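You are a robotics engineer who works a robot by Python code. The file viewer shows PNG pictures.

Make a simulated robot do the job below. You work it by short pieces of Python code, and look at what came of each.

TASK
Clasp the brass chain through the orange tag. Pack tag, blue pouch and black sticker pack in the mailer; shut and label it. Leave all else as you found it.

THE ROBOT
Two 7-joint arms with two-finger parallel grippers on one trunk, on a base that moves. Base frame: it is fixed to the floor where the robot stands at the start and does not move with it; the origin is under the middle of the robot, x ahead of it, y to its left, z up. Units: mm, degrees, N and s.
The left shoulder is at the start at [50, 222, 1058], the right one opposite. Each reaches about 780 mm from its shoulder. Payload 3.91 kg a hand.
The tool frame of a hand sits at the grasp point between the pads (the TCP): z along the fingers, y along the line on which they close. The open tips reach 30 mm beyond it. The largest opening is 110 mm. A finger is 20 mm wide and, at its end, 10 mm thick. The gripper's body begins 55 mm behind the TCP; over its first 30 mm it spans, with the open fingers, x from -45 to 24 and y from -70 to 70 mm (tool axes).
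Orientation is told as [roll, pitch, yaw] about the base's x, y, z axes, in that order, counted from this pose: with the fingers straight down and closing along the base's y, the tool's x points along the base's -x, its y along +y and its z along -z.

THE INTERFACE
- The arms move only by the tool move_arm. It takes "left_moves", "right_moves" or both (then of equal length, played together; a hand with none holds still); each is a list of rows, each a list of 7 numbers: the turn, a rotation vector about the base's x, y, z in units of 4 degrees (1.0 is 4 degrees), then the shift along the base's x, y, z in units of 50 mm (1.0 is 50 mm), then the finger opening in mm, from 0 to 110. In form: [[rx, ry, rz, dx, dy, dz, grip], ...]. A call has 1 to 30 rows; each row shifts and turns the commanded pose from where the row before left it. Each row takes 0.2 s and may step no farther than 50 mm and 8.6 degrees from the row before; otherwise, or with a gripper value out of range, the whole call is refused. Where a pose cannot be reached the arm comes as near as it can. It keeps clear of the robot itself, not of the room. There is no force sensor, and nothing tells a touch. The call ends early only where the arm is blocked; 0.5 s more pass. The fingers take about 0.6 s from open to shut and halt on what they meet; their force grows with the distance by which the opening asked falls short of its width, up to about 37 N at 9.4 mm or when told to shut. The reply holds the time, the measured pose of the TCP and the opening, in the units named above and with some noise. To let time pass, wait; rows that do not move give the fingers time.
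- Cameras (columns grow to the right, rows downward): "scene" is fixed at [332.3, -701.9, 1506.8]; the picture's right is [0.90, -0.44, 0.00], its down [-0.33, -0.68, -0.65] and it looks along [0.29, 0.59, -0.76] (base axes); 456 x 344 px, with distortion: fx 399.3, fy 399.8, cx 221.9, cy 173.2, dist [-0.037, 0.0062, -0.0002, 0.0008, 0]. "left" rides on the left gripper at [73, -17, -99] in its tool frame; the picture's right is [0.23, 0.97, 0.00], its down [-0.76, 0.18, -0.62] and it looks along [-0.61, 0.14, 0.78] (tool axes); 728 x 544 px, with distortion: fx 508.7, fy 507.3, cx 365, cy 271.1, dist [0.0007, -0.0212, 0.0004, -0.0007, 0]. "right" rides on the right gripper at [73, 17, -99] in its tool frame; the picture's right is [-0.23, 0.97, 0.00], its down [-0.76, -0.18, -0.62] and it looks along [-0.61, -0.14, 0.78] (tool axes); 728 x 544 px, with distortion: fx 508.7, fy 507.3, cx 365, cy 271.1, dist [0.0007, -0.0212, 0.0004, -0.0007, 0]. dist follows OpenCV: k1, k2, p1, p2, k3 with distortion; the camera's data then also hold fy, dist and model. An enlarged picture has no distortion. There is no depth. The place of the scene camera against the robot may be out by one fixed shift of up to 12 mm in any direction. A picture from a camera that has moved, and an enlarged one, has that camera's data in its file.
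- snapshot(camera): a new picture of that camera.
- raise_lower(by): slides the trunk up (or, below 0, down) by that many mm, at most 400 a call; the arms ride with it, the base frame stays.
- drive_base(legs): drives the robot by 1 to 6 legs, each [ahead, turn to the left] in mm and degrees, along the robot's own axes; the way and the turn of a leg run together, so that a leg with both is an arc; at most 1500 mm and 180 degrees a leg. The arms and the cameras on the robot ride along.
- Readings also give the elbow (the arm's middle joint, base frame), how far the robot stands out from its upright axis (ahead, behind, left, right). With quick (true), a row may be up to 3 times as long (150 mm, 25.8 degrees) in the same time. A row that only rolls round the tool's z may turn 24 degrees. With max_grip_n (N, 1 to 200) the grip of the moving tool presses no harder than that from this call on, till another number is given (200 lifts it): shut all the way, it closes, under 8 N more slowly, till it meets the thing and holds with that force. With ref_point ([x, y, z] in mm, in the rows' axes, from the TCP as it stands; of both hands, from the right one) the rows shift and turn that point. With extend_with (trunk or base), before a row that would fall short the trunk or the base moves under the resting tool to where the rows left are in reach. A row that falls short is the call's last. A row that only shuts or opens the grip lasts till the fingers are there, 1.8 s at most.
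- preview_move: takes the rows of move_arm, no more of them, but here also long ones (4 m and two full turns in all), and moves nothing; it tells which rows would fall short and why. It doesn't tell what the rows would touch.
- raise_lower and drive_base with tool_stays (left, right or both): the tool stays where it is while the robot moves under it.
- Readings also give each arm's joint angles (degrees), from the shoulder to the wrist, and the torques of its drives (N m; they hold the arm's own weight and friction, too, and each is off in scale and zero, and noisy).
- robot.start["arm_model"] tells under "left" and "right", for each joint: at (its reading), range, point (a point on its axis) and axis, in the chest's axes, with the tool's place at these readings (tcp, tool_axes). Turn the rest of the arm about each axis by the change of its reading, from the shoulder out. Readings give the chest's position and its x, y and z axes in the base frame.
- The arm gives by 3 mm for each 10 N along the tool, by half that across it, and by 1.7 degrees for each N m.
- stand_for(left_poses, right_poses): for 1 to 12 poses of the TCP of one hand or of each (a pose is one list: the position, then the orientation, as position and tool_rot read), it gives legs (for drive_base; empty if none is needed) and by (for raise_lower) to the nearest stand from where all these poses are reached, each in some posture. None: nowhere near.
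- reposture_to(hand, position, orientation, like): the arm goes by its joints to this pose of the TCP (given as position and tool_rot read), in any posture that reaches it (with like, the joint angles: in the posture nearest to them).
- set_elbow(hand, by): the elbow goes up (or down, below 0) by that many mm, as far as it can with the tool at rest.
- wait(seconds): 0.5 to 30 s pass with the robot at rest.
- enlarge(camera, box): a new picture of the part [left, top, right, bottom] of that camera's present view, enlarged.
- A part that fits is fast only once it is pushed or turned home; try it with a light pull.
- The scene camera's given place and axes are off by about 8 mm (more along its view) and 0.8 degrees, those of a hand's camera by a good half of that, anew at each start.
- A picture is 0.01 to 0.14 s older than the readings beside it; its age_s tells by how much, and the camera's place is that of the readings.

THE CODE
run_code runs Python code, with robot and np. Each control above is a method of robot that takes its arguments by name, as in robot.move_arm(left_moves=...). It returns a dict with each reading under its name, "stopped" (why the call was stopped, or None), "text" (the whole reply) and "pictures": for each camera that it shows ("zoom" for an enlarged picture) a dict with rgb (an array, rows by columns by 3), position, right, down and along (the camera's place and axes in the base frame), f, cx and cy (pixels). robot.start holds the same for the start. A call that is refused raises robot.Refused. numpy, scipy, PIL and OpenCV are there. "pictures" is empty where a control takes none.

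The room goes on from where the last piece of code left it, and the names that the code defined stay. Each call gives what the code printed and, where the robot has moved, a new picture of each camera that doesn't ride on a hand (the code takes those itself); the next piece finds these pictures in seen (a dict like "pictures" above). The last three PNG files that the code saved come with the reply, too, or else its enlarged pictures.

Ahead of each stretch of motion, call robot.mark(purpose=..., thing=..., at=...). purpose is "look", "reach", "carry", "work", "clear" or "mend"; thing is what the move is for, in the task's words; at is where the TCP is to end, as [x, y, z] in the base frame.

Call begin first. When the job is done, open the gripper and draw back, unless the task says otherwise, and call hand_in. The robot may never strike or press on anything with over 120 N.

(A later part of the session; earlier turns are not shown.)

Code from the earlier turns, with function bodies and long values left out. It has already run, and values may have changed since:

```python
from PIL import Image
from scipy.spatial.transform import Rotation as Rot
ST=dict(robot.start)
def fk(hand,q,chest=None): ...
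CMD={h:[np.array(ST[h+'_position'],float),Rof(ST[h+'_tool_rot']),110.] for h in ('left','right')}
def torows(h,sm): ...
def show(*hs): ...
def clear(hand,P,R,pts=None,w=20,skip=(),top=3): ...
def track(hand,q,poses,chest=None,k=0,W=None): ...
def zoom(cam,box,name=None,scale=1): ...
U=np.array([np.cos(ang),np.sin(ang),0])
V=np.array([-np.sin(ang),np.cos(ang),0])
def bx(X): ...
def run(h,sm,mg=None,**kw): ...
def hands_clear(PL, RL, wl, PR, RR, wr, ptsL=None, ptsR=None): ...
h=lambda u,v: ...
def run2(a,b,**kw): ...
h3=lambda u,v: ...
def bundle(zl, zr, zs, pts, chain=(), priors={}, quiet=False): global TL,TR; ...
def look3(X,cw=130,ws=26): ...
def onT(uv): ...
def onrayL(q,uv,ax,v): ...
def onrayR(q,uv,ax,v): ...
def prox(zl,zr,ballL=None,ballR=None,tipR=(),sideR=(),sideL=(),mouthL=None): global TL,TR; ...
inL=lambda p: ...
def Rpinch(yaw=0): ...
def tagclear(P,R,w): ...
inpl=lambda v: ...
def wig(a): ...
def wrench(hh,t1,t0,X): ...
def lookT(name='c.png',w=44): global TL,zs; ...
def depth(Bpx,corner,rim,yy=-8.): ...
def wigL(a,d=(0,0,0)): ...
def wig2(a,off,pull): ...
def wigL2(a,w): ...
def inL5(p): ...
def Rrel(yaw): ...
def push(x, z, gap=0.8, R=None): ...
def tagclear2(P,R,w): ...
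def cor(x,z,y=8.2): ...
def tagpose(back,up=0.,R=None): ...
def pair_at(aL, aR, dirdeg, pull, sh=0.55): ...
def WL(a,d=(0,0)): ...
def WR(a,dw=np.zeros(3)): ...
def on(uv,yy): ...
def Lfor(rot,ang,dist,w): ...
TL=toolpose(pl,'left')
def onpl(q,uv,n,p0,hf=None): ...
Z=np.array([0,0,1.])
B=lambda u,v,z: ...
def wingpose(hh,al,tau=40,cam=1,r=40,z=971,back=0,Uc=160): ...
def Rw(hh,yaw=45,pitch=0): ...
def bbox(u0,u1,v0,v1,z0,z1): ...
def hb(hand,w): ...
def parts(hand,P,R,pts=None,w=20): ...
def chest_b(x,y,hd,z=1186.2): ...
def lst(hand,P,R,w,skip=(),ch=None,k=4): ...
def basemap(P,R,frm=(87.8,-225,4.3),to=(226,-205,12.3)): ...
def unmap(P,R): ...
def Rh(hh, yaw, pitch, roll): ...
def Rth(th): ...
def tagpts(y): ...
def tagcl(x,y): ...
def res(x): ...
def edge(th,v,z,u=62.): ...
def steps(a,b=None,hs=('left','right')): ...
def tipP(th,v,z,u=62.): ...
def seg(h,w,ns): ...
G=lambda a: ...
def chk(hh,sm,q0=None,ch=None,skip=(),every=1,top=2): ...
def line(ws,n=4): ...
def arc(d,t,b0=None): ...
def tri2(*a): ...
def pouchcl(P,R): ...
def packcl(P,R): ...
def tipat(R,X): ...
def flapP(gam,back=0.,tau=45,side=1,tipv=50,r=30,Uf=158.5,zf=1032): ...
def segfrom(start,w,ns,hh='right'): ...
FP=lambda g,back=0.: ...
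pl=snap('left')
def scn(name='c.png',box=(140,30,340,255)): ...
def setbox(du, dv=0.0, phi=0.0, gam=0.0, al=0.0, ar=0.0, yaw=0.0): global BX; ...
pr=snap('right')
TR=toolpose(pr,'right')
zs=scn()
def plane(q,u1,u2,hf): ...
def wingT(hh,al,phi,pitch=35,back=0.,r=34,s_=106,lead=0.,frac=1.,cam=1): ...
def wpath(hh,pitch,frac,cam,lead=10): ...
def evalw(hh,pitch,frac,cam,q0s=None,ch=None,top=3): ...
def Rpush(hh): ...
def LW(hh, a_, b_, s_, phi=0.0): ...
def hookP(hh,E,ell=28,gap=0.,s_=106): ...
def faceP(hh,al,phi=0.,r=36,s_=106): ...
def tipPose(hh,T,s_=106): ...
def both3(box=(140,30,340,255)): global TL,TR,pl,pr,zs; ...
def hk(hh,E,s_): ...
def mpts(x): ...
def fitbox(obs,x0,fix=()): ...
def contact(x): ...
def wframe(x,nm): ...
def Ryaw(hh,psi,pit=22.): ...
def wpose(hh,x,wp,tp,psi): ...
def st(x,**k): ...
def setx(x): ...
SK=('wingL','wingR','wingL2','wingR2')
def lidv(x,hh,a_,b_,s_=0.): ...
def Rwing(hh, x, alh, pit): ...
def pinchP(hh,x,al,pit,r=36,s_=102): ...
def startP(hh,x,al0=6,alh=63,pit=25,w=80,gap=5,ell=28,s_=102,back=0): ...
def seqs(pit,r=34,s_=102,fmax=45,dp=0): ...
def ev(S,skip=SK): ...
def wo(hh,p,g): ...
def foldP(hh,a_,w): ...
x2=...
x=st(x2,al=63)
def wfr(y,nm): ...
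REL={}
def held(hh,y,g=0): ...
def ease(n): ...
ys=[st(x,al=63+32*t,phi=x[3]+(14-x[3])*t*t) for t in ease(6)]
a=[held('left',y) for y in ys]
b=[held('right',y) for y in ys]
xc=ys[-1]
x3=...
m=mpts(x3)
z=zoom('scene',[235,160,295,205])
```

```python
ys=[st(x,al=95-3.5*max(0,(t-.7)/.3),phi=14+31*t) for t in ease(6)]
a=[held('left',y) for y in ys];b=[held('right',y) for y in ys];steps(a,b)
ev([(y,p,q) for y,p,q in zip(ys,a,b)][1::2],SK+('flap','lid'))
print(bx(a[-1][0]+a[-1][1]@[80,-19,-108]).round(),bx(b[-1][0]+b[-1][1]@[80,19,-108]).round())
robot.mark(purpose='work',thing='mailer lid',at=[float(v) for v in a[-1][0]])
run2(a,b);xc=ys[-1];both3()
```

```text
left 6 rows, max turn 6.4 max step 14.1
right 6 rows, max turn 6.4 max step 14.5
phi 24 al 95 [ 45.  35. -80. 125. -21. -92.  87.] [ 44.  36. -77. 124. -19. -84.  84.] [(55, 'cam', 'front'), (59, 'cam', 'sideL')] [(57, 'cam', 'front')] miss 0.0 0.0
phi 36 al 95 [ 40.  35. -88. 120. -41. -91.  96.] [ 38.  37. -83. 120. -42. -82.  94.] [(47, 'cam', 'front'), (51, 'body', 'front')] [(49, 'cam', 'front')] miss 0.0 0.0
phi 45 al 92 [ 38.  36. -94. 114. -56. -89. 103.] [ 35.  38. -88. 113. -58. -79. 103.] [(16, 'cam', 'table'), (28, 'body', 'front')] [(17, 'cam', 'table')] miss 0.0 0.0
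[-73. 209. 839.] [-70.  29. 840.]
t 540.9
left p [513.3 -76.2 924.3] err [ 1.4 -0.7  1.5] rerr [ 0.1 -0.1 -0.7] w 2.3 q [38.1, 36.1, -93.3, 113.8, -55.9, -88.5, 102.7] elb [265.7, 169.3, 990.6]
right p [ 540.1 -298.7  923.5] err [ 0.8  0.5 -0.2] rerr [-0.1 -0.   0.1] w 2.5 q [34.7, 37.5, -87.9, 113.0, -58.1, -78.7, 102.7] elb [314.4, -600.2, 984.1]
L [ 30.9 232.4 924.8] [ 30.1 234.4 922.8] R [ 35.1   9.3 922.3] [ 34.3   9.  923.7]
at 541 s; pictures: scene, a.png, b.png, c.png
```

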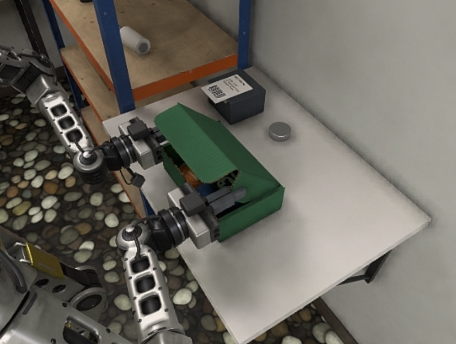

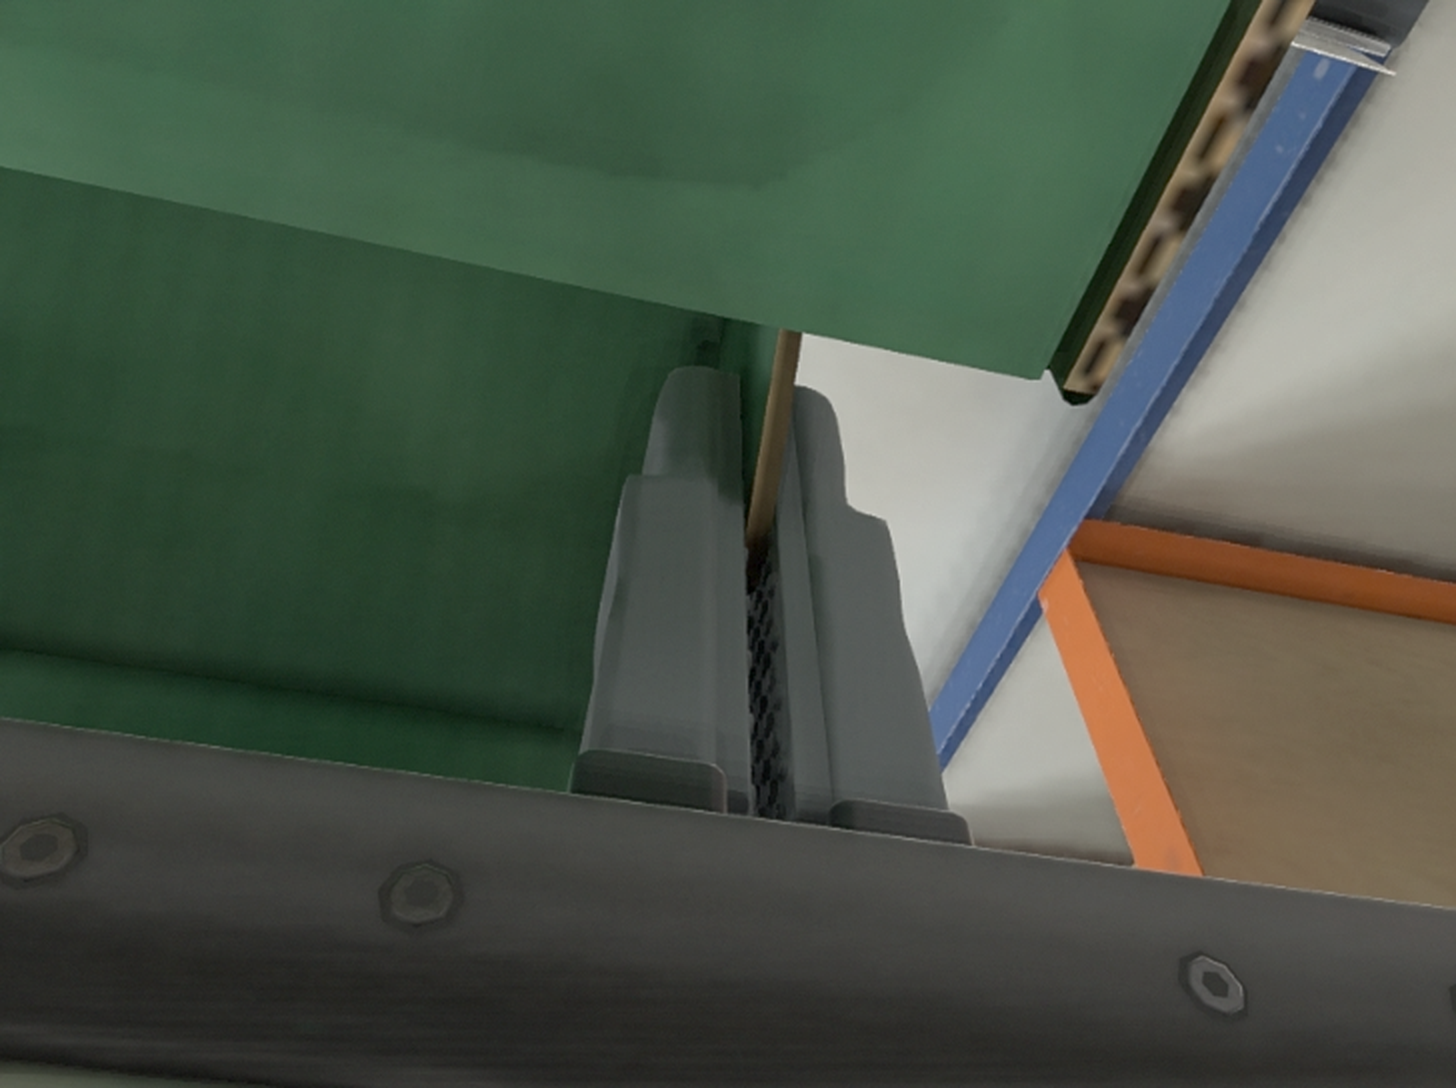

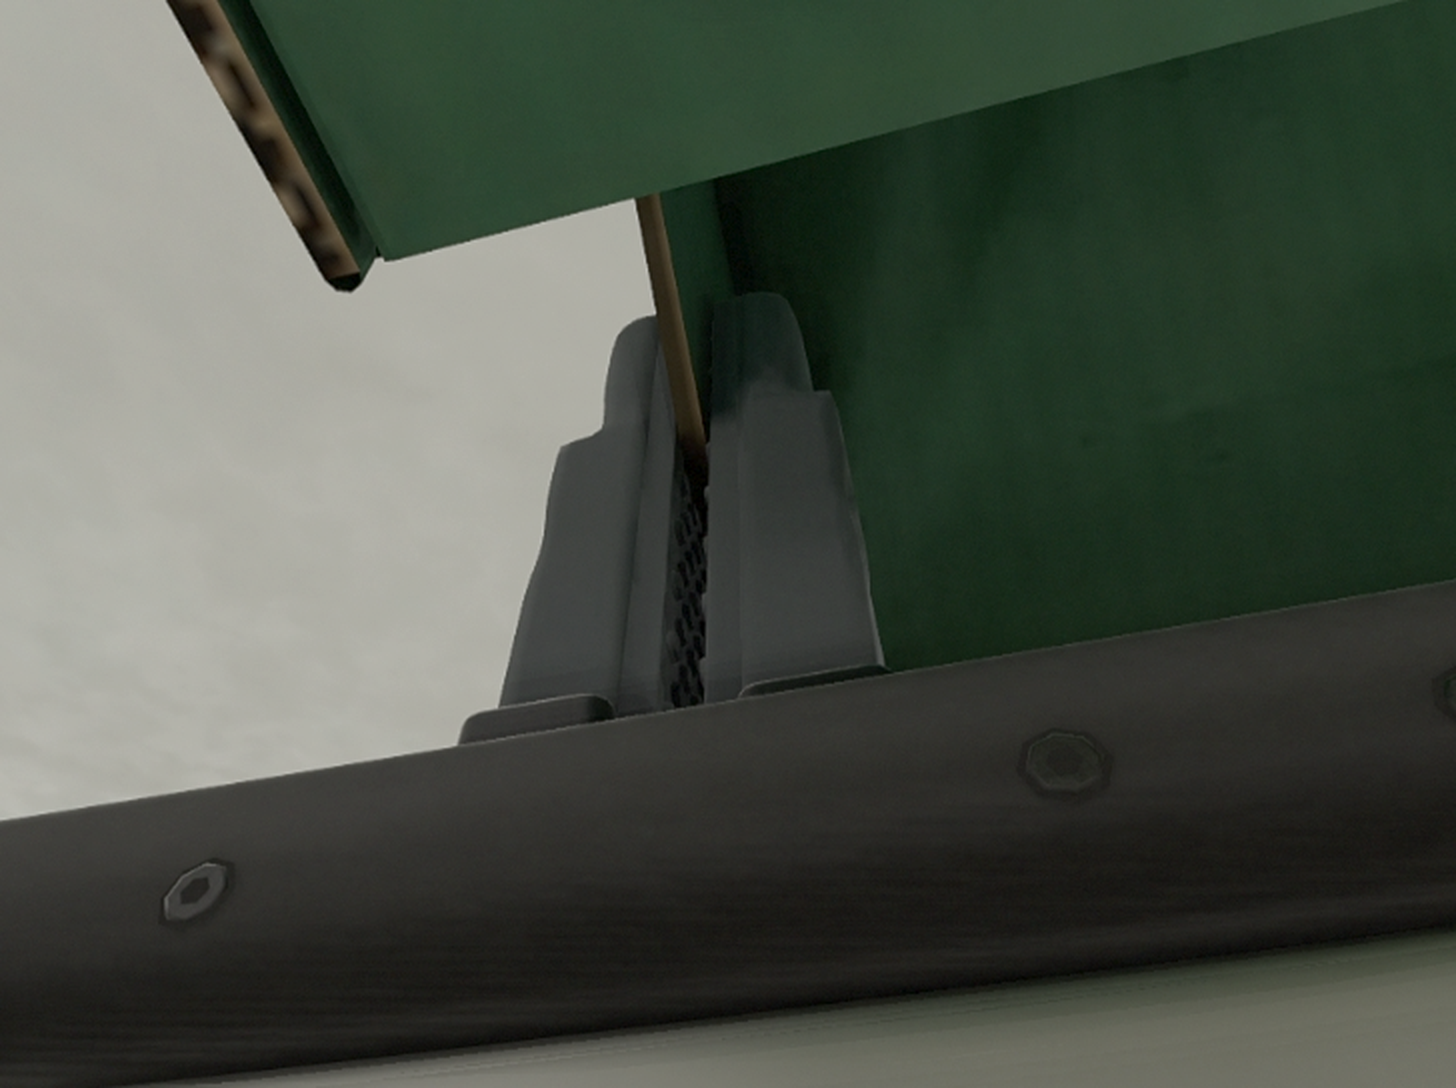

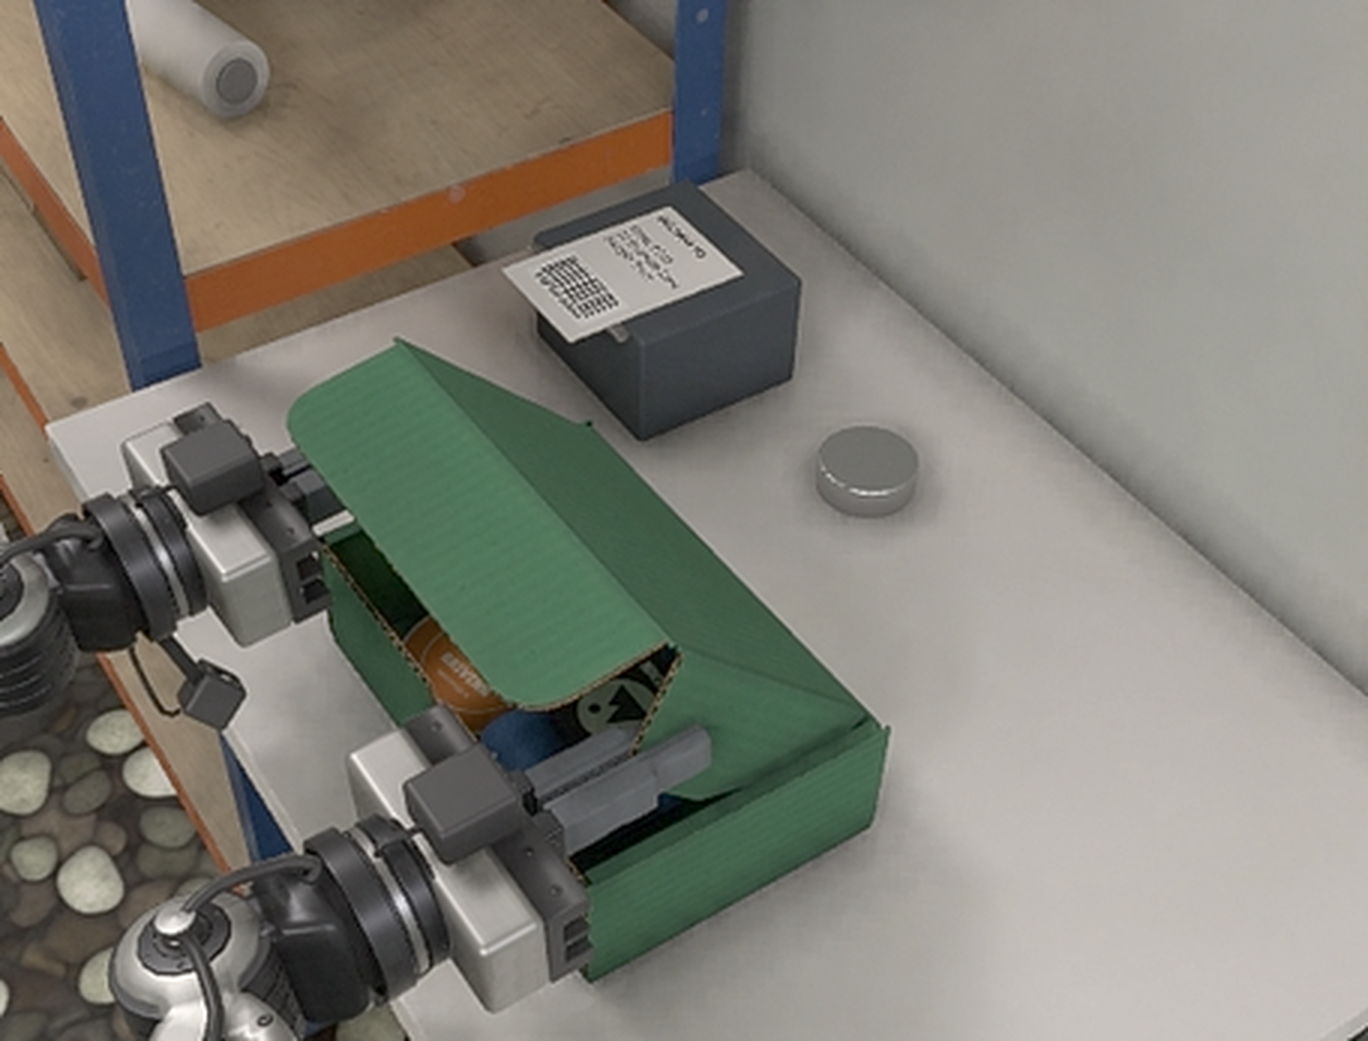

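```python
zs_lab4=zs
x4=fitbox([(pl,h,dict(wlL=(828,105))),(pr,h,dict(wlR=(614,22))),(zs,h3,dict(FRb=(590,984),FR=(588,883),BR=(887,728),BRb=(870,829),fR=(667,644),fL=(397,342),BL=(590,424),wlR=(681,797)))],xc)
print(x4-xc)
z=zoom('scene',[225,165,295,217]);Image.fromarray(G(z['rgb'])).resize((z['rgb'].shape[1]*3,z['rgb'].shape[0]*3),Image.LANCZOS).save('a.png')
print(fk('right',np.array(ST['right_joint angles']))[2].round(), fk('left',np.array(ST['left_joint angles']))[2].round())
```

```text
du dv yaw phi gam aL aR [ 3.  -2.   1.2 45.3 51.  92.  91.9]
{'wlL0': 0.3, 'wlR1': 3.0, 'FRb2': 2.4, 'FR3': 3.3, 'BR4': 0.9, 'BRb5': 1.4, 'fR6': 2.0, 'fL7': 1.3, 'BL8': 1.3, 'wlR9': 5.7}
[ 1.   2.1 -0.5  0.3  0.   0.5  0.4]
[[ 153. -380. 1188.]
 [ 158. -444. 1188.]
 [ 202. -495. 1129.]
 [ 312. -598.  984.]
 [ 333. -512.  951.]
 [ 351. -320.  915.]
 [ 406. -314.  917.]] [[ 128.  -65. 1188.]
 [ 123.   -1. 1188.]
 [ 163.   55. 1131.]
 [ 265.  170.  989.]
 [ 291.   86.  955.]
 [ 324. -103.  916.]
 [ 378.  -96.  918.]]
at 541 s; pictures: a.png
```

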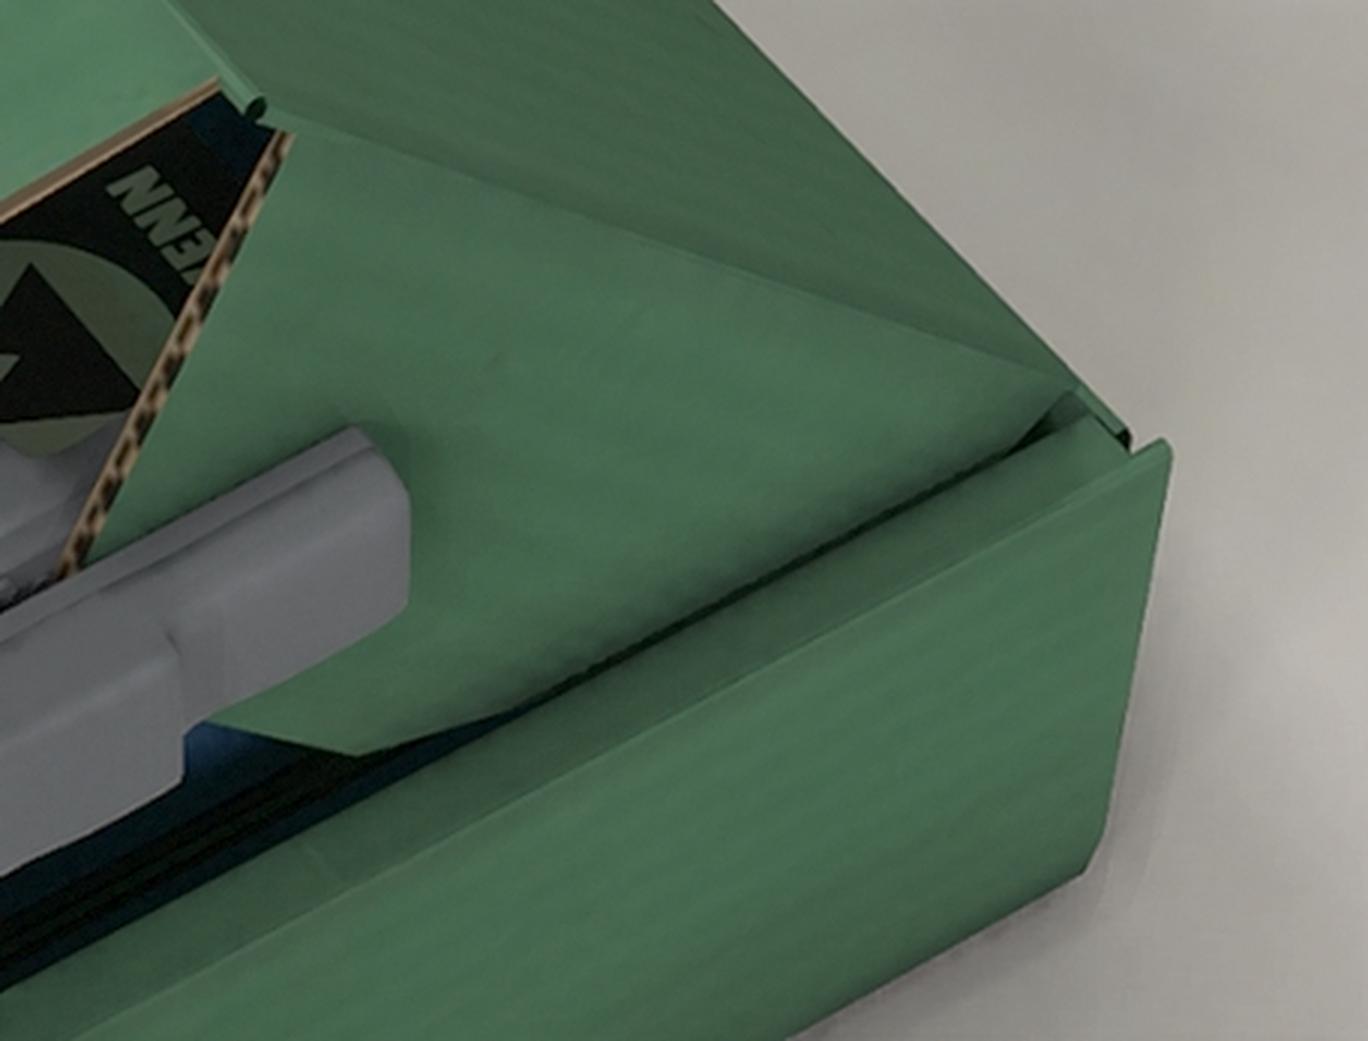

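```python
x=x4.copy();x[5]=x[6]=91.;setx(x)
def Bx(u,v,z): return BX['W'](u,v,z)
def RB(hh,yaw,pitch,roll): return Rot.from_euler('z',x[2],degrees=True).as_matrix()@Rh(hh,yaw,pitch,roll)
def lidP(y,s_,pit=85,gap=0,v=123.5):
    # right hand pointing down, the near edge of its tips on the lid's outer face
    setx(y);R=RB('right',0,pit,180);X=BX['H']+BX['RL']@np.array([1.5+gap,v-123.5,s_])
    return X-R@np.array([10,0,30.]),R
P5,R5=lidP(x,70,gap=3)
W=[(CMD['right'][0],CMD['right'][1],14),(Bx(-18,9,930),RB('right',0,2,180),18),(Bx(-35,-35,985),RB('right',0,35,180),30),(Bx(30,35,1040),RB('right',0,68,180),50),(P5+[0,0,45]-U*8-V*10,RB('right',0,83,180),70),(P5,R5,80)]
sm=seg('right',W[1:],[2,5,5,3,2]);sm=[W[0]]+sm
steps(sm,None,('right',));setx(x);q=chk('right',sm,skip=('wingR','wingR2'))
print([hands_clear(*CMD['left'],*p)[0] for p in sm[6::2]])
print(robot.preview_move(right_moves=torows('right',sm))['text'])
```

```text
right 18 rows, max turn 7.0 max step 40.9
0 [ 34.   9. 924.] [ 35.  38. -88. 113. -58. -79. 103.] [ 312. -599.  984.] [(11, 'back', 'flap'), (17, 'cam', 'table')] 
1 [ 20.   8. 926.] [ 34.  39. -88. 117. -58. -80. 101.] [ 307. -604.  985.] [(22, 'cam', 'table'), (24, 'back', 'flap')] 
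2 [ -4.   6. 930.] [ 32.  41. -89. 122. -57. -82.  97.] [ 299. -613.  986.] [(34, 'finA', 'flap'), (37, 'cam', 'table')] 
3 [-17.   0. 938.] [ 32.  43. -88. 129. -50. -84.  93.] [ 296. -623.  993.] [(26, 'finA', 'flap'), (29, 'tipA', 'flap')] 
4 [-21.  -9. 949.] [ 34.  46. -86. 135. -39. -85.  88.] [ 298. -634. 1005.] [(16, 'finA', 'flap'), (19, 'tipA', 'flap')] 
5 [-24. -19. 961.] [ 36.  48. -82. 140. -26. -87.  84.] [ 302. -643. 1019.] [(9, 'finA', 'flap'), (11, 'tipA', 'flap')] 
6 [-28. -28. 973.] [ 57.  49. -96. 141. -10. -92.  92.] [ 351. -640. 1072.] [(9, 'finA', 'flap'), (13, 'tipA', 'flap')] MISS 15
7 [-28. -33. 985.] [  82.   47. -110.  141.   12.  -90.  103.] [ 388. -630. 1151.] [(15, 'finA', 'flap'), (18, 'tipA', 'flap')] MISS 21
8 [-18. -23. 996.] [  87.   48. -105.  144.   26.  -87.   99.] [ 385. -637. 1171.] [(5, 'finA', 'flap'), (6, 'tipA', 'flap')] 
9 [  -5.   -8. 1008.] [  91.   45. -100.  138.   42.  -86.   95.] [ 398. -621. 1187.] [(-1, 'tipA', 'flap'), (12, 'finA', 'flap')] 
10 [   9.    7. 1020.] [ 93.  41. -96. 131.  55. -85.  90.] [ 409. -605. 1200.] [(8, 'tipA', 'flap'), (23, 'finA', 'flap')] 
11 [  22.   22. 1031.] [ 95.  37. -93. 122.  67. -85.  85.] [ 420. -586. 1210.] [(18, 'tipA', 'flap'), (24, 'tipB', 'flap')] 
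12 [  41.   43. 1034.] [ 95.  31. -91. 112.  75. -85.  79.] [ 432. -559. 1212.] [(18, 'tipA', 'flap'), (18, 'tipB', 'flap')] 
13 [  68.   69. 1024.] [ 94.  23. -91.  99.  79. -85.  73.] [ 445. -522. 1207.] [(15, 'tipA', 'lid'), (15, 'tipB', 'lid')] 
14 [  95.   97. 1010.] [ 92.  15. -91.  84.  83. -86.  66.] [ 454. -479. 1198.] [(23, 'tipA', 'lid'), (23, 'tipB', 'lid')] 
15 [112. 114. 992.] [ 90.   9. -91.  72.  85. -85.  61.] [ 456. -448. 1187.] [(22, 'tipA', 'lid'), (22, 'tipB', 'lid')] 
16 [118. 122. 969.] [ 88.   6. -92.  67.  84. -84.  59.] [ 456. -434. 1175.] [(9, 'tipA', 'lid'), (9, 'tipB', 'lid')] 
17 [120. 124. 958.] [ 87.   5. -93.  65.  84. -83.  58.] [ 455. -429. 1169.] [(3, 'tipA', 'lid'), (3, 'tipB', 'lid')] 
[(126.2, 'lbody', 'rbody'), (128.1, 'lbody', 'rbody'), (121.4, 'lbody', 'rbody'), (108.6, 'lbody', 'rfing'), (99.0, 'lfing', 'rtipA'), (67.9, 'ltipB', 'rfing')]
right hand would fall short: row 8 (row 8: joint 4 at its end (1 is at the shoulder); short by 12.0 mm and 7.0 degrees; another posture of the arm reaches the last pose; with extend_with the robot looks for a place from which the rows are in reach)
at 541 s; pictures: scene
```

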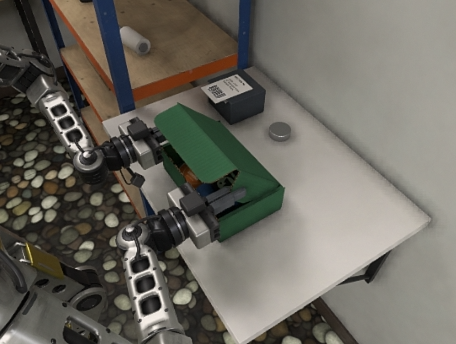

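```python
W=[(CMD['right'][0],CMD['right'][1],14),(Bx(-14,8,928),RB('right',0,1,180),18),(Bx(-2,-42,945),RB('right',0,15,180),24),(Bx(75,-62,975),RB('right',0,50,180),34),(Bx(120,10,985),RB('right',0,77,180),55),(P5+[0,0,14]+U*6-V*22,RB('right',0,84,180),75),(P5,R5,80)]
sm=seg('right',W[1:],[2,2,5,4,3,2]);sm=[W[0]]+sm
steps(sm,None,('right',));setx(x);q=chk('right',sm,skip=())
print([hands_clear(*CMD['left'],*p)[0] for p in sm[12::2]])
print(robot.preview_move(right_moves=torows('right',sm))['text'])
```

```text
right 19 rows, max turn 7.4 max step 31.6
0 [ 34.   9. 924.] [ 35.  38. -88. 113. -58. -79. 103.] [ 312. -599.  984.] [(3, 'finA', 'wingR'), (3, 'tipA', 'wingR')] 
1 [ 21.   8. 925.] [ 34.  39. -88. 116. -58. -80. 101.] [ 308. -603.  985.] [(-1, 'finA', 'wingR'), (-1, 'tipA', 'wingR')] 
2 [  0.   4. 928.] [ 32.  41. -89. 121. -58. -82.  99.] [ 300. -613.  987.] [(1, 'tipA', 'wingR'), (13, 'finA', 'wingR')] 
3 [ -6. -12. 934.] [ 33.  45. -88. 127. -50. -81.  95.] [ 296. -632. 1001.] [(4, 'tipA', 'wingR'), (16, 'tipA', 'wingR2')] 
4 [  2. -35. 943.] [ 36.  51. -85. 132. -37. -78.  92.] [ 296. -653. 1026.] [(20, 'tipA', 'wingR'), (21, 'tipA', 'wingR2')] 
5 [ 15. -47. 950.] [ 41.  54. -81. 134. -22. -76.  88.] [ 303. -663. 1045.] [(21, 'body', 'flap'), (29, 'finA', 'wingR2')] 
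6 [ 31. -51. 956.] [ 46.  54. -78. 134.  -5. -76.  83.] [ 316. -662. 1059.] [(9, 'body', 'flap'), (32, 'finA', 'wingR2')] 
7 [ 47. -55. 963.] [ 52.  54. -75. 131.  10. -76.  77.] [ 330. -659. 1073.] [(1, 'body', 'flap'), (33, 'finA', 'wingR')] 
8 [ 64. -59. 969.] [ 57.  52. -72. 126.  25. -77.  71.] [ 344. -654. 1085.] [(9, 'body', 'flap'), (35, 'finA', 'wingR')] 
9 [ 79. -57. 974.] [ 61.  49. -71. 120.  37. -79.  66.] [ 361. -641. 1094.] [(20, 'body', 'flap'), (32, 'body', 'lid')] 
10 [ 91. -42. 978.] [ 65.  43. -70. 113.  46. -84.  62.] [ 383. -618. 1098.] [(19, 'finA', 'lid'), (19, 'finA', 'wingR')] 
11 [103. -23. 980.] [ 68.  37. -69. 105.  53. -88.  59.] [ 404. -589. 1103.] [(12, 'tipA', 'lid'), (13, 'tipA', 'wingR')] 
12 [114.  -3. 983.] [ 71.  30. -69.  95.  59. -92.  56.] [ 422. -558. 1109.] [(19, 'tipA', 'lid'), (22, 'tipA', 'wingR')] 
13 [122.  21. 983.] [ 73.  24. -69.  86.  63. -95.  53.] [ 436. -524. 1114.] [(23, 'tipA', 'lid'), (30, 'tipB', 'lid')] 
14 [124.  52. 979.] [ 74.  17. -70.  80.  64. -96.  54.] [ 443. -493. 1115.] [(21, 'tipA', 'lid'), (21, 'tipB', 'lid')] 
15 [125.  83. 975.] [ 75.  11. -71.  73.  65. -96.  54.] [ 447. -461. 1117.] [(18, 'tipA', 'lid'), (18, 'tipB', 'lid')] 
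16 [124. 105. 969.] [ 75.   7. -71.  68.  65. -96.  54.] [ 448. -438. 1117.] [(13, 'tipA', 'lid'), (13, 'tipB', 'lid')] 
17 [122. 119. 962.] [ 75.   5. -72.  66.  65. -96.  54.] [ 447. -427. 1114.] [(6, 'tipA', 'lid'), (6, 'tipB', 'lid')] 
18 [120. 124. 958.] [ 74.   4. -72.  65.  64. -95.  54.] [ 446. -422. 1113.] [(3, 'tipA', 'lid'), (3, 'tipB', 'lid')] 
[(136.0, 'lbody', 'rcam'), (102.1, 'lbody', 'rcam'), (77.4, 'lbody', 'rcam'), (64.9, 'ltipB', 'rfing')]
every row is in reach
at 541 s; pictures: scene
```

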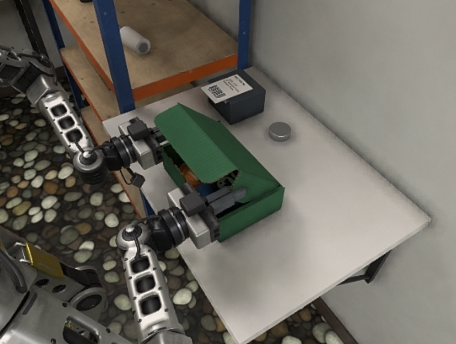

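```python
W=[(CMD['right'][0],CMD['right'][1],18),(Bx(-30,9,928),RB('right',0,1,180),22),(Bx(-14,-52,942),RB('right',0,15,180),28),(Bx(72,-84,976),RB('right',0,50,180),38),(Bx(122,5,987),RB('right',0,77,180),55),(P5+[0,0,14]+U*6-V*22,RB('right',0,84,180),75),(P5,R5,80)]
sm=seg('right',W[1:],[3,2,5,4,3,2]);sm=[W[0]]+[(p,R,max(g,18)) for p,R,g in sm]
steps(sm,None,('right',));setx(x)
print([clear('right',p,R,None,g,(),1)[0] for p,R,g in sm])
pv=robot.preview_move(right_moves=torows('right',sm))['text'];print(pv)
if 'every row' in pv:
    robot.mark(purpose='reach',thing='mailer lid',at=[float(v) for v in P5])
    run('right',sm,200);show('left');both3()
```

```text
right 20 rows, max turn 7.4 max step 33.2
[(5, 'finA', 'wingR'), (5, 'finA', 'wingR'), (5, 'tipA', 'wingR'), (14, 'tipA', 'wingR'), (18, 'tipA', 'wingR'), (30, 'tipA', 'wingR'), (30, 'body', 'flap'), (17, 'body', 'flap'), (17, 'body', 'flap'), (24, 'body', 'flap'), (30, 'body', 'flap'), (29, 'body', 'flap'), (17, 'tipA', 'lid'), (21, 'tipA', 'lid'), (25, 'tipA', 'lid'), (23, 'tipA', 'lid'), (19, 'tipA', 'lid'), (13, 'tipA', 'lid'), (6, 'tipA', 'lid'), (3, 'tipA', 'lid')]
every row is in reach
t 545.5
right p [ 614.3 -177.9  958.4] err [ 1.5 -1.9  0.2] rerr [-0.1 -0.  -0.1] w 79.8 q [74.7, 4.1, -72.6, 65.4, 65.0, -95.0, 54.6] elb [447.8, -424.5, 1116.3]
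left p [512.7 -75.4 924.8] err [0.8 0.1 2. ] rerr [ 0.2 -0.1 -0.2] w 2.0 q [38.1, 36.1, -93.1, 113.7, -55.9, -88.9, 102.6] elb [265.7, 168.4, 988.5]
L [ 31.  234.8 925.6] [ 30.1 234.4 922.8] R [122.9 122.9 957.5] [120.1 124.  958.2]
at 546 s; pictures: scene, a.png, b.png, c.png
```

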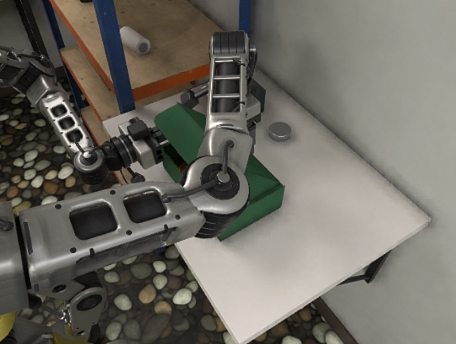

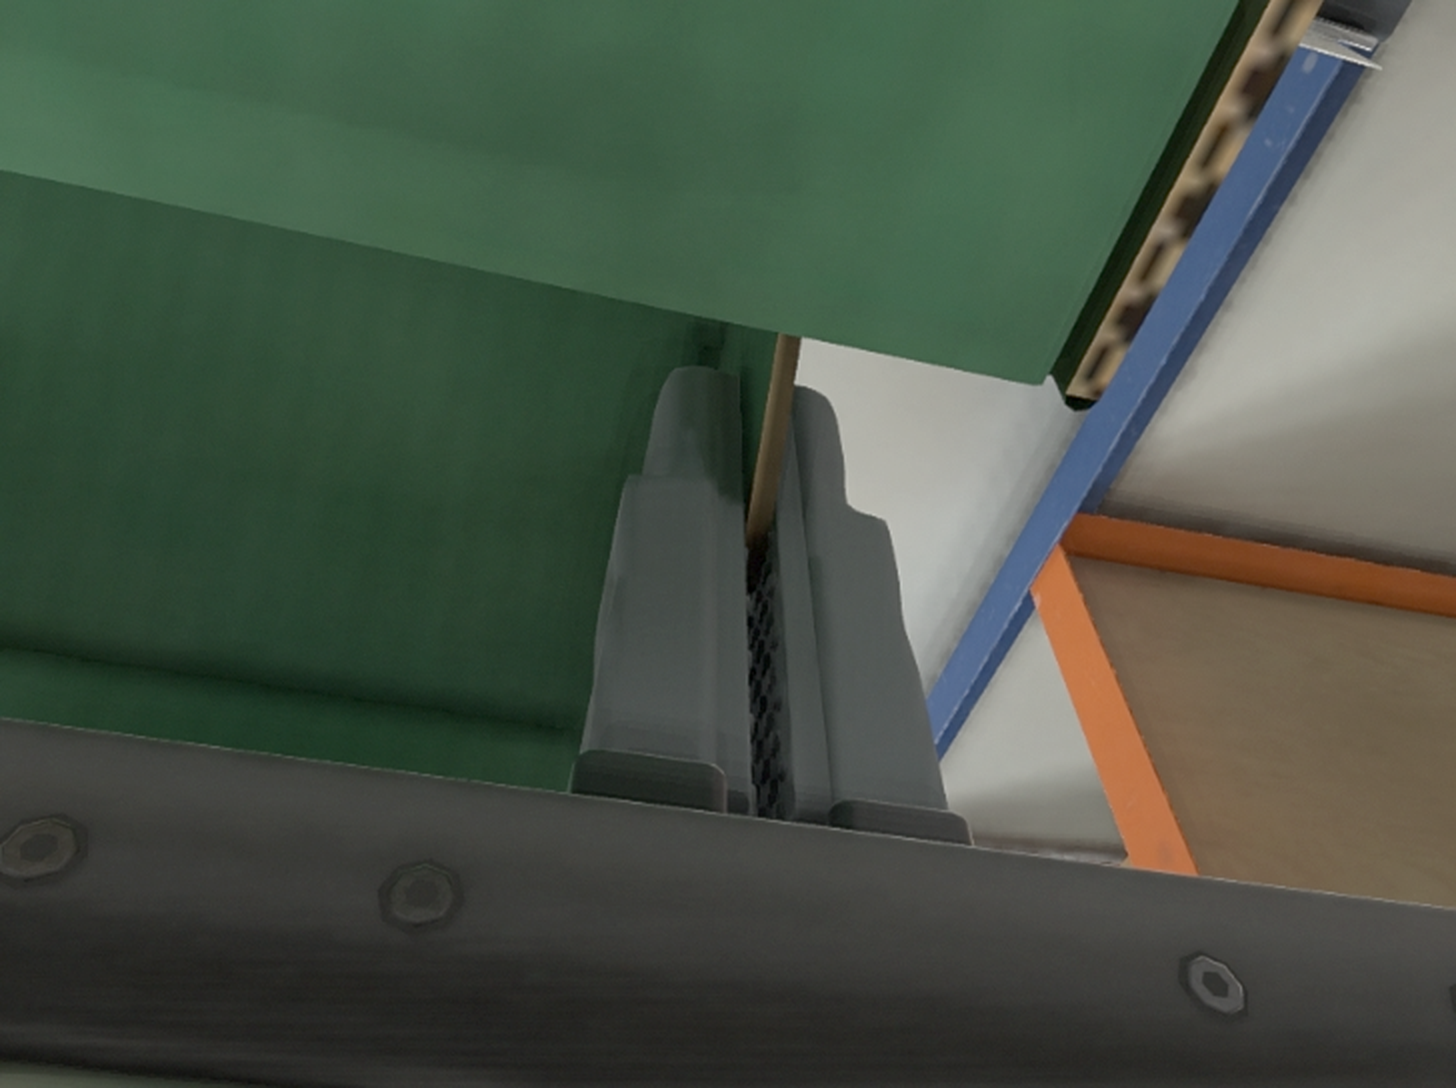

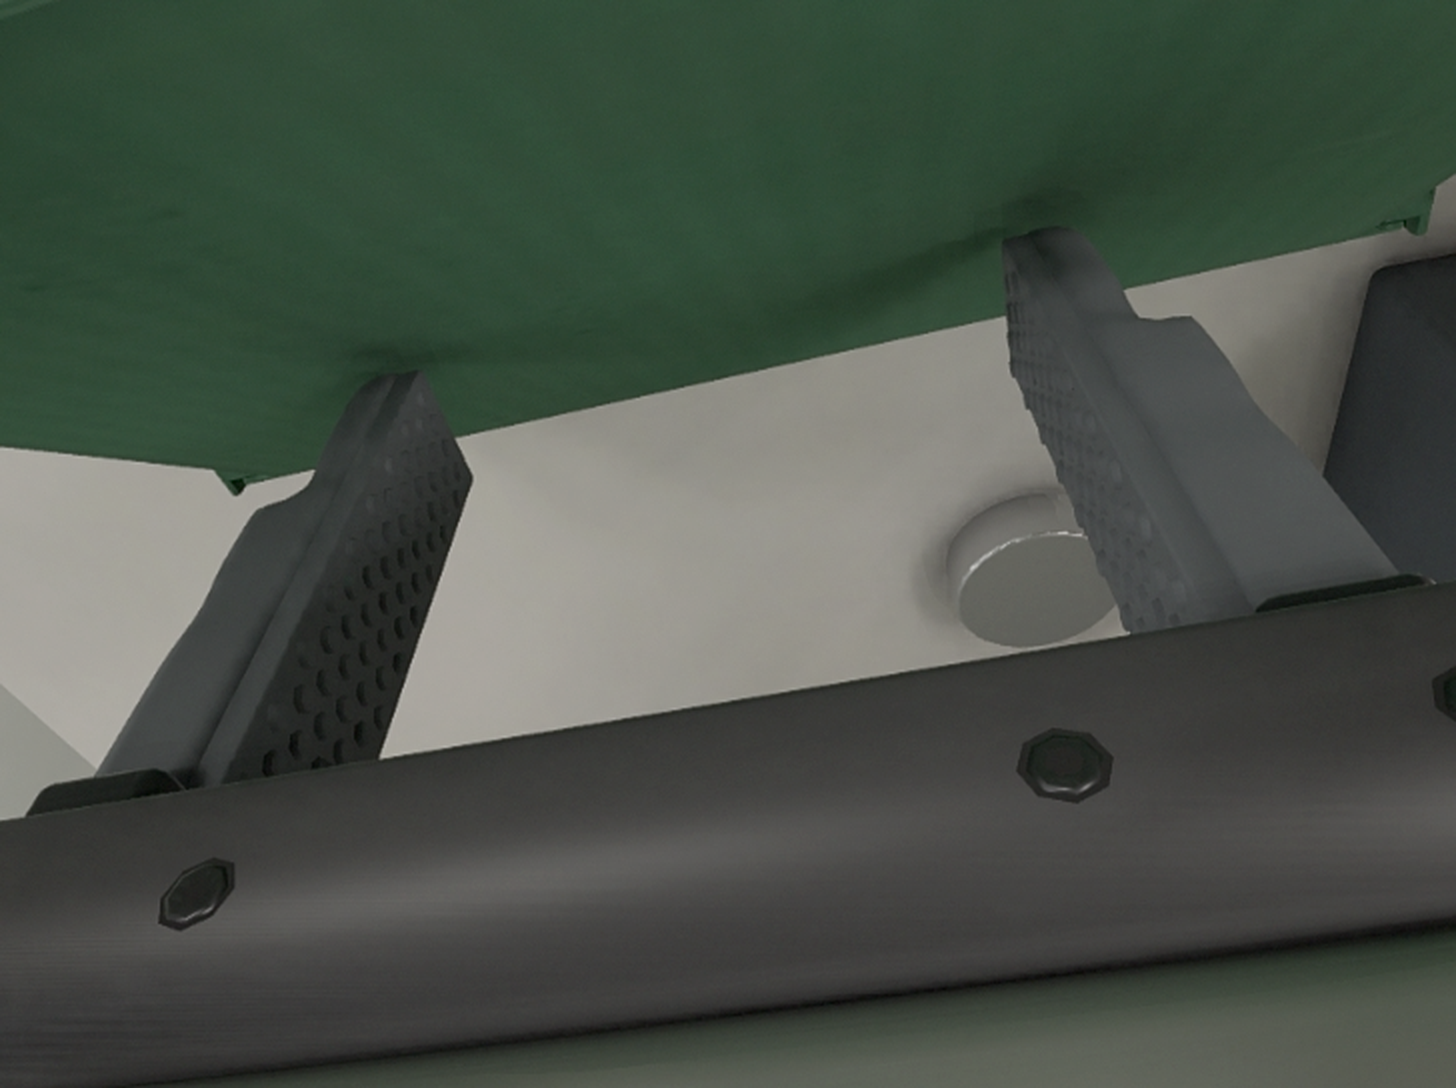

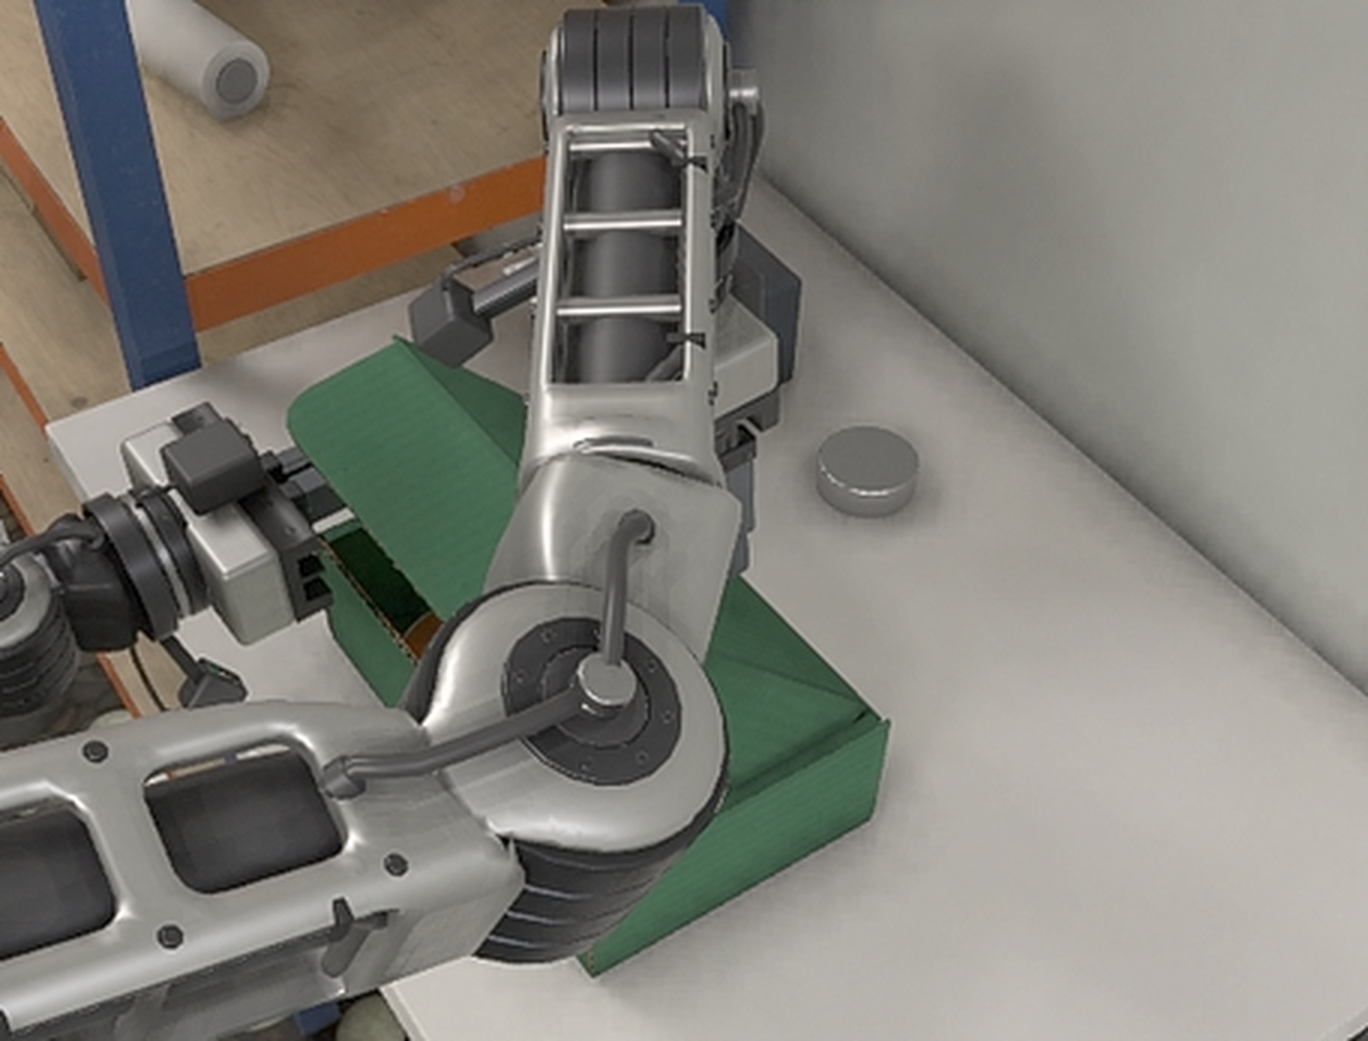

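```python
def Rtuck(p,yw):
    R=RB('left',0,p,90);return Rot.from_rotvec(-R[:,1]*np.radians(-yw)).as_matrix()@R   # y_L down; yawed to the right about the closing axis
def flapF(y):
    setx(y);return BX['F'].copy(),BX['RF'][:,2].copy(),BX['RF'][:,0].copy(),BX['RF'][:,1].copy()
def tuckP(y,p=25,yw=12,w=48,dc=45.5,gap=0.,dv=0.):
    R=Rtuck(p,yw);F,d,n,v=flapF(y);c=np.array([0,w/2+5.5,25.])
    pts=[np.array([sx*9.5,w/2,30.]) for sx in(1,-1)]+[c+np.array([sx*8,5.3*np.sin(a_),5*np.cos(a_)]) for sx in(1,-1) for a_ in np.radians(np.arange(0,91,15))]
    sup=max(-(R@(q-c))@n for q in pts)
    return F+d*dc+n*(1.5+gap+sup)+v*dv-R@c,R,w
print(Rtuck(25,12).T@np.array([U,V,Z]).T)
def stopP(y,gap,ztip=852,pit=85):
    setx(y);R=RB('right',0,pit,180);X=Bx(160.5+gap,123.5,875)
    return X+R[:,2]*((875-ztip)/-R[2,2])-R@np.array([10.5,0,30.]),R
y60=st(x,phi=60,gam=52)
PL,RLt,_=tuckP(y60,gap=16);print(bx(PL))
setx(x)
wl=[(Bx(-32,238,926),RB('left',0,0,180),22),(Bx(-62,225,945),RB('left',3,8,158),30),(Bx(-62,165,985),RB('left',9,20,112),42),(PL,RLt,48)]
a=[(CMD['left'][0],CMD['left'][1],18)]+[(p,R,max(g,18)) for p,R,g in seg('left',wl,[3,3,6,4])]
yy=[st(x,phi=f) for f in (46,49.5,53.5,57.5,61)]
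press=[lidP(y,70,gap=-g_)+(80,) for y,g_ in zip(yy,(0,1,2,2,2))]
Ps,Rs=stopP(x,5)
b=[tuple(CMD['right'])]*3+press+segfrom(press[-1],[(press[-1][0]+U*22+[0,0,5],Rs,80),(Ps+U*2+[0,0,34],Rs,80),(Ps,Rs,80)],[2,3,3]);b=b+[b[-1]]*(len(a)-len(b))
print(len(a),len(b));steps(a,b)
ph=[45,45,45]+[y[3] for y in yy]+[60]*20
qa=track('left',np.array(ST['left_joint angles']),a);qb=track('right',np.array(ST['right_joint angles']),b)
for i in range(len(a)):
    setx(st(x,phi=ph[i]));f1,f2=fk('left',qa[i]),fk('right',qb[i])
    print(i,qa[i].round(),qb[i].round(),clear('left',a[i][0],a[i][1],f1[2],a[i][2],(),1)[0],clear('right',b[i][0],b[i][1],f2[2],80,(),1)[0],hands_clear(*a[i],*b[i])[0],round(np.linalg.norm(f1[0]-a[i][0]),1),round(np.linalg.norm(f2[0]-b[i][0]),1))
setx(x);print(robot.preview_move(left_moves=torows('left',a),right_moves=torows('right',b))['text'])
```

```text
[[-0.2 -1.   0.1]
 [-0.4 -0.  -0.9]
 [ 0.9 -0.2 -0.4]]
[-34.9 125.9 994.1]
17 17
left 17 rows, max turn 8.3 max step 22.8
right 17 rows, max turn 0.0 max step 21.9
0 [ 38.  36. -93. 114. -56. -89. 103.] [ 75.   4. -73.  65.  65. -95.  55.] (6, 'finB', 'wingL') (3, 'tipA', 'lid') (59.3, 'ltipB', 'rfing') 0.0 0.0
1 [ 37.  37. -94. 116. -57. -90. 102.] [ 75.   4. -73.  65.  65. -95.  55.] (5, 'tipB', 'wingL') (3, 'tipA', 'lid') (69.8, 'ltipB', 'rfing') 0.0 0.0
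2 [ 35.  38. -95. 119. -58. -93. 100.] [ 75.   4. -73.  65.  65. -95.  55.] (5, 'tipB', 'wingL') (3, 'tipA', 'lid') (85.6, 'lbody', 'rcam') 0.0 0.0
3 [ 34.  38. -97. 123. -60. -95.  98.] [ 74.   4. -73.  66.  65. -95.  55.] (18, 'tipB', 'wingL') (0, 'tipA', 'lid') (95.8, 'lfing', 'rcam') 0.0 0.0
4 [ 32.  38. -97. 126. -59. -96. 100.] [ 74.   5. -73.  67.  65. -95.  56.] (18, 'finB', 'flap') (-1, 'tipA', 'lid') (88.0, 'lfing', 'rcam') 0.0 0.0
5 [ 31.  39. -96. 130. -57. -96. 105.] [ 73.   5. -73.  69.  64. -95.  57.] (0, 'tipB', 'flap') (-1, 'tipA', 'lid') (74.8, 'lfing', 'rcam') 0.0 0.0
6 [ 30.  38. -94. 134. -55. -95. 109.] [ 73.   5. -73.  69.  64. -95.  57.] (-1, 'tipB', 'flap') (-1, 'tipA', 'lid') (65.4, 'lfing', 'rcam') 0.0 0.0
7 [ 29.  36. -92. 135. -52. -96. 113.] [ 72.   6. -74.  70.  64. -94.  57.] (0, 'tipA', 'flap') (-1, 'tipA', 'lid') (52.3, 'ltipB', 'rcam') 0.0 0.0
8 [ 28.  34. -89. 137. -49. -97. 117.] [ 73.   5. -73.  68.  64. -94.  56.] (1, 'tipA', 'flap') (2, 'tipA', 'lid') (44.9, 'ltipB', 'rcam') 0.0 0.0
9 [ 27.  31. -86. 138. -46. -97. 121.] [ 74.   3. -73.  63.  64. -93.  53.] (4, 'tipA', 'flap') (9, 'tipA', 'lid') (46.7, 'ltipB', 'rcam') 0.0 0.0
10 [ 26.  29. -83. 139. -43. -97. 125.] [ 74.   1. -73.  55.  64. -91.  49.] (7, 'tipA', 'flap') (13, 'tipA', 'lid') (53.3, 'ltipB', 'rcam') 0.0 0.0
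11 [ 25.  26. -80. 139. -40. -97. 129.] [ 75.  -3. -74.  45.  64. -88.  44.] (12, 'tipA', 'flap') (13, 'tipA', 'lid') (69.2, 'ltipB', 'rcam') 0.0 0.0
12 [ 24.  24. -77. 139. -37. -96. 133.] [ 75.  -7. -74.  36.  64. -85.  39.] (14, 'tipA', 'flap') (10, 'tipA', 'lid') (76.8, 'ltipB', 'rcam') 0.0 0.0
13 [ 24.  21. -74. 138. -34. -95. 137.] [ 75.  -9. -74.  33.  64. -83.  37.] (13, 'tipA', 'flap') (9, 'tipA', 'back') (68.9, 'ltipB', 'rcam') 0.0 0.0
14 [ 23.  19. -70. 137. -32. -94. 141.] [ 74.  -9. -74.  31.  63. -81.  37.] (13, 'tipA', 'flap') (6, 'finA', 'back') (58.8, 'ltipB', 'rcam') 0.0 0.0
15 [ 22.  16. -67. 135. -30. -93. 145.] [ 73. -10. -75.  30.  63. -81.  37.] (12, 'tipA', 'flap') (6, 'finA', 'back') (50.3, 'ltipB', 'rcam') 0.0 0.0
16 [ 22.  15. -66. 135. -29. -92. 147.] [ 73. -10. -75.  30.  63. -81.  37.] (12, 'tipA', 'flap') (6, 'finA', 'back') (46.8, 'ltipB', 'rcam') 0.0 0.0
every row is in reach
at 546 s; pictures: scene
```

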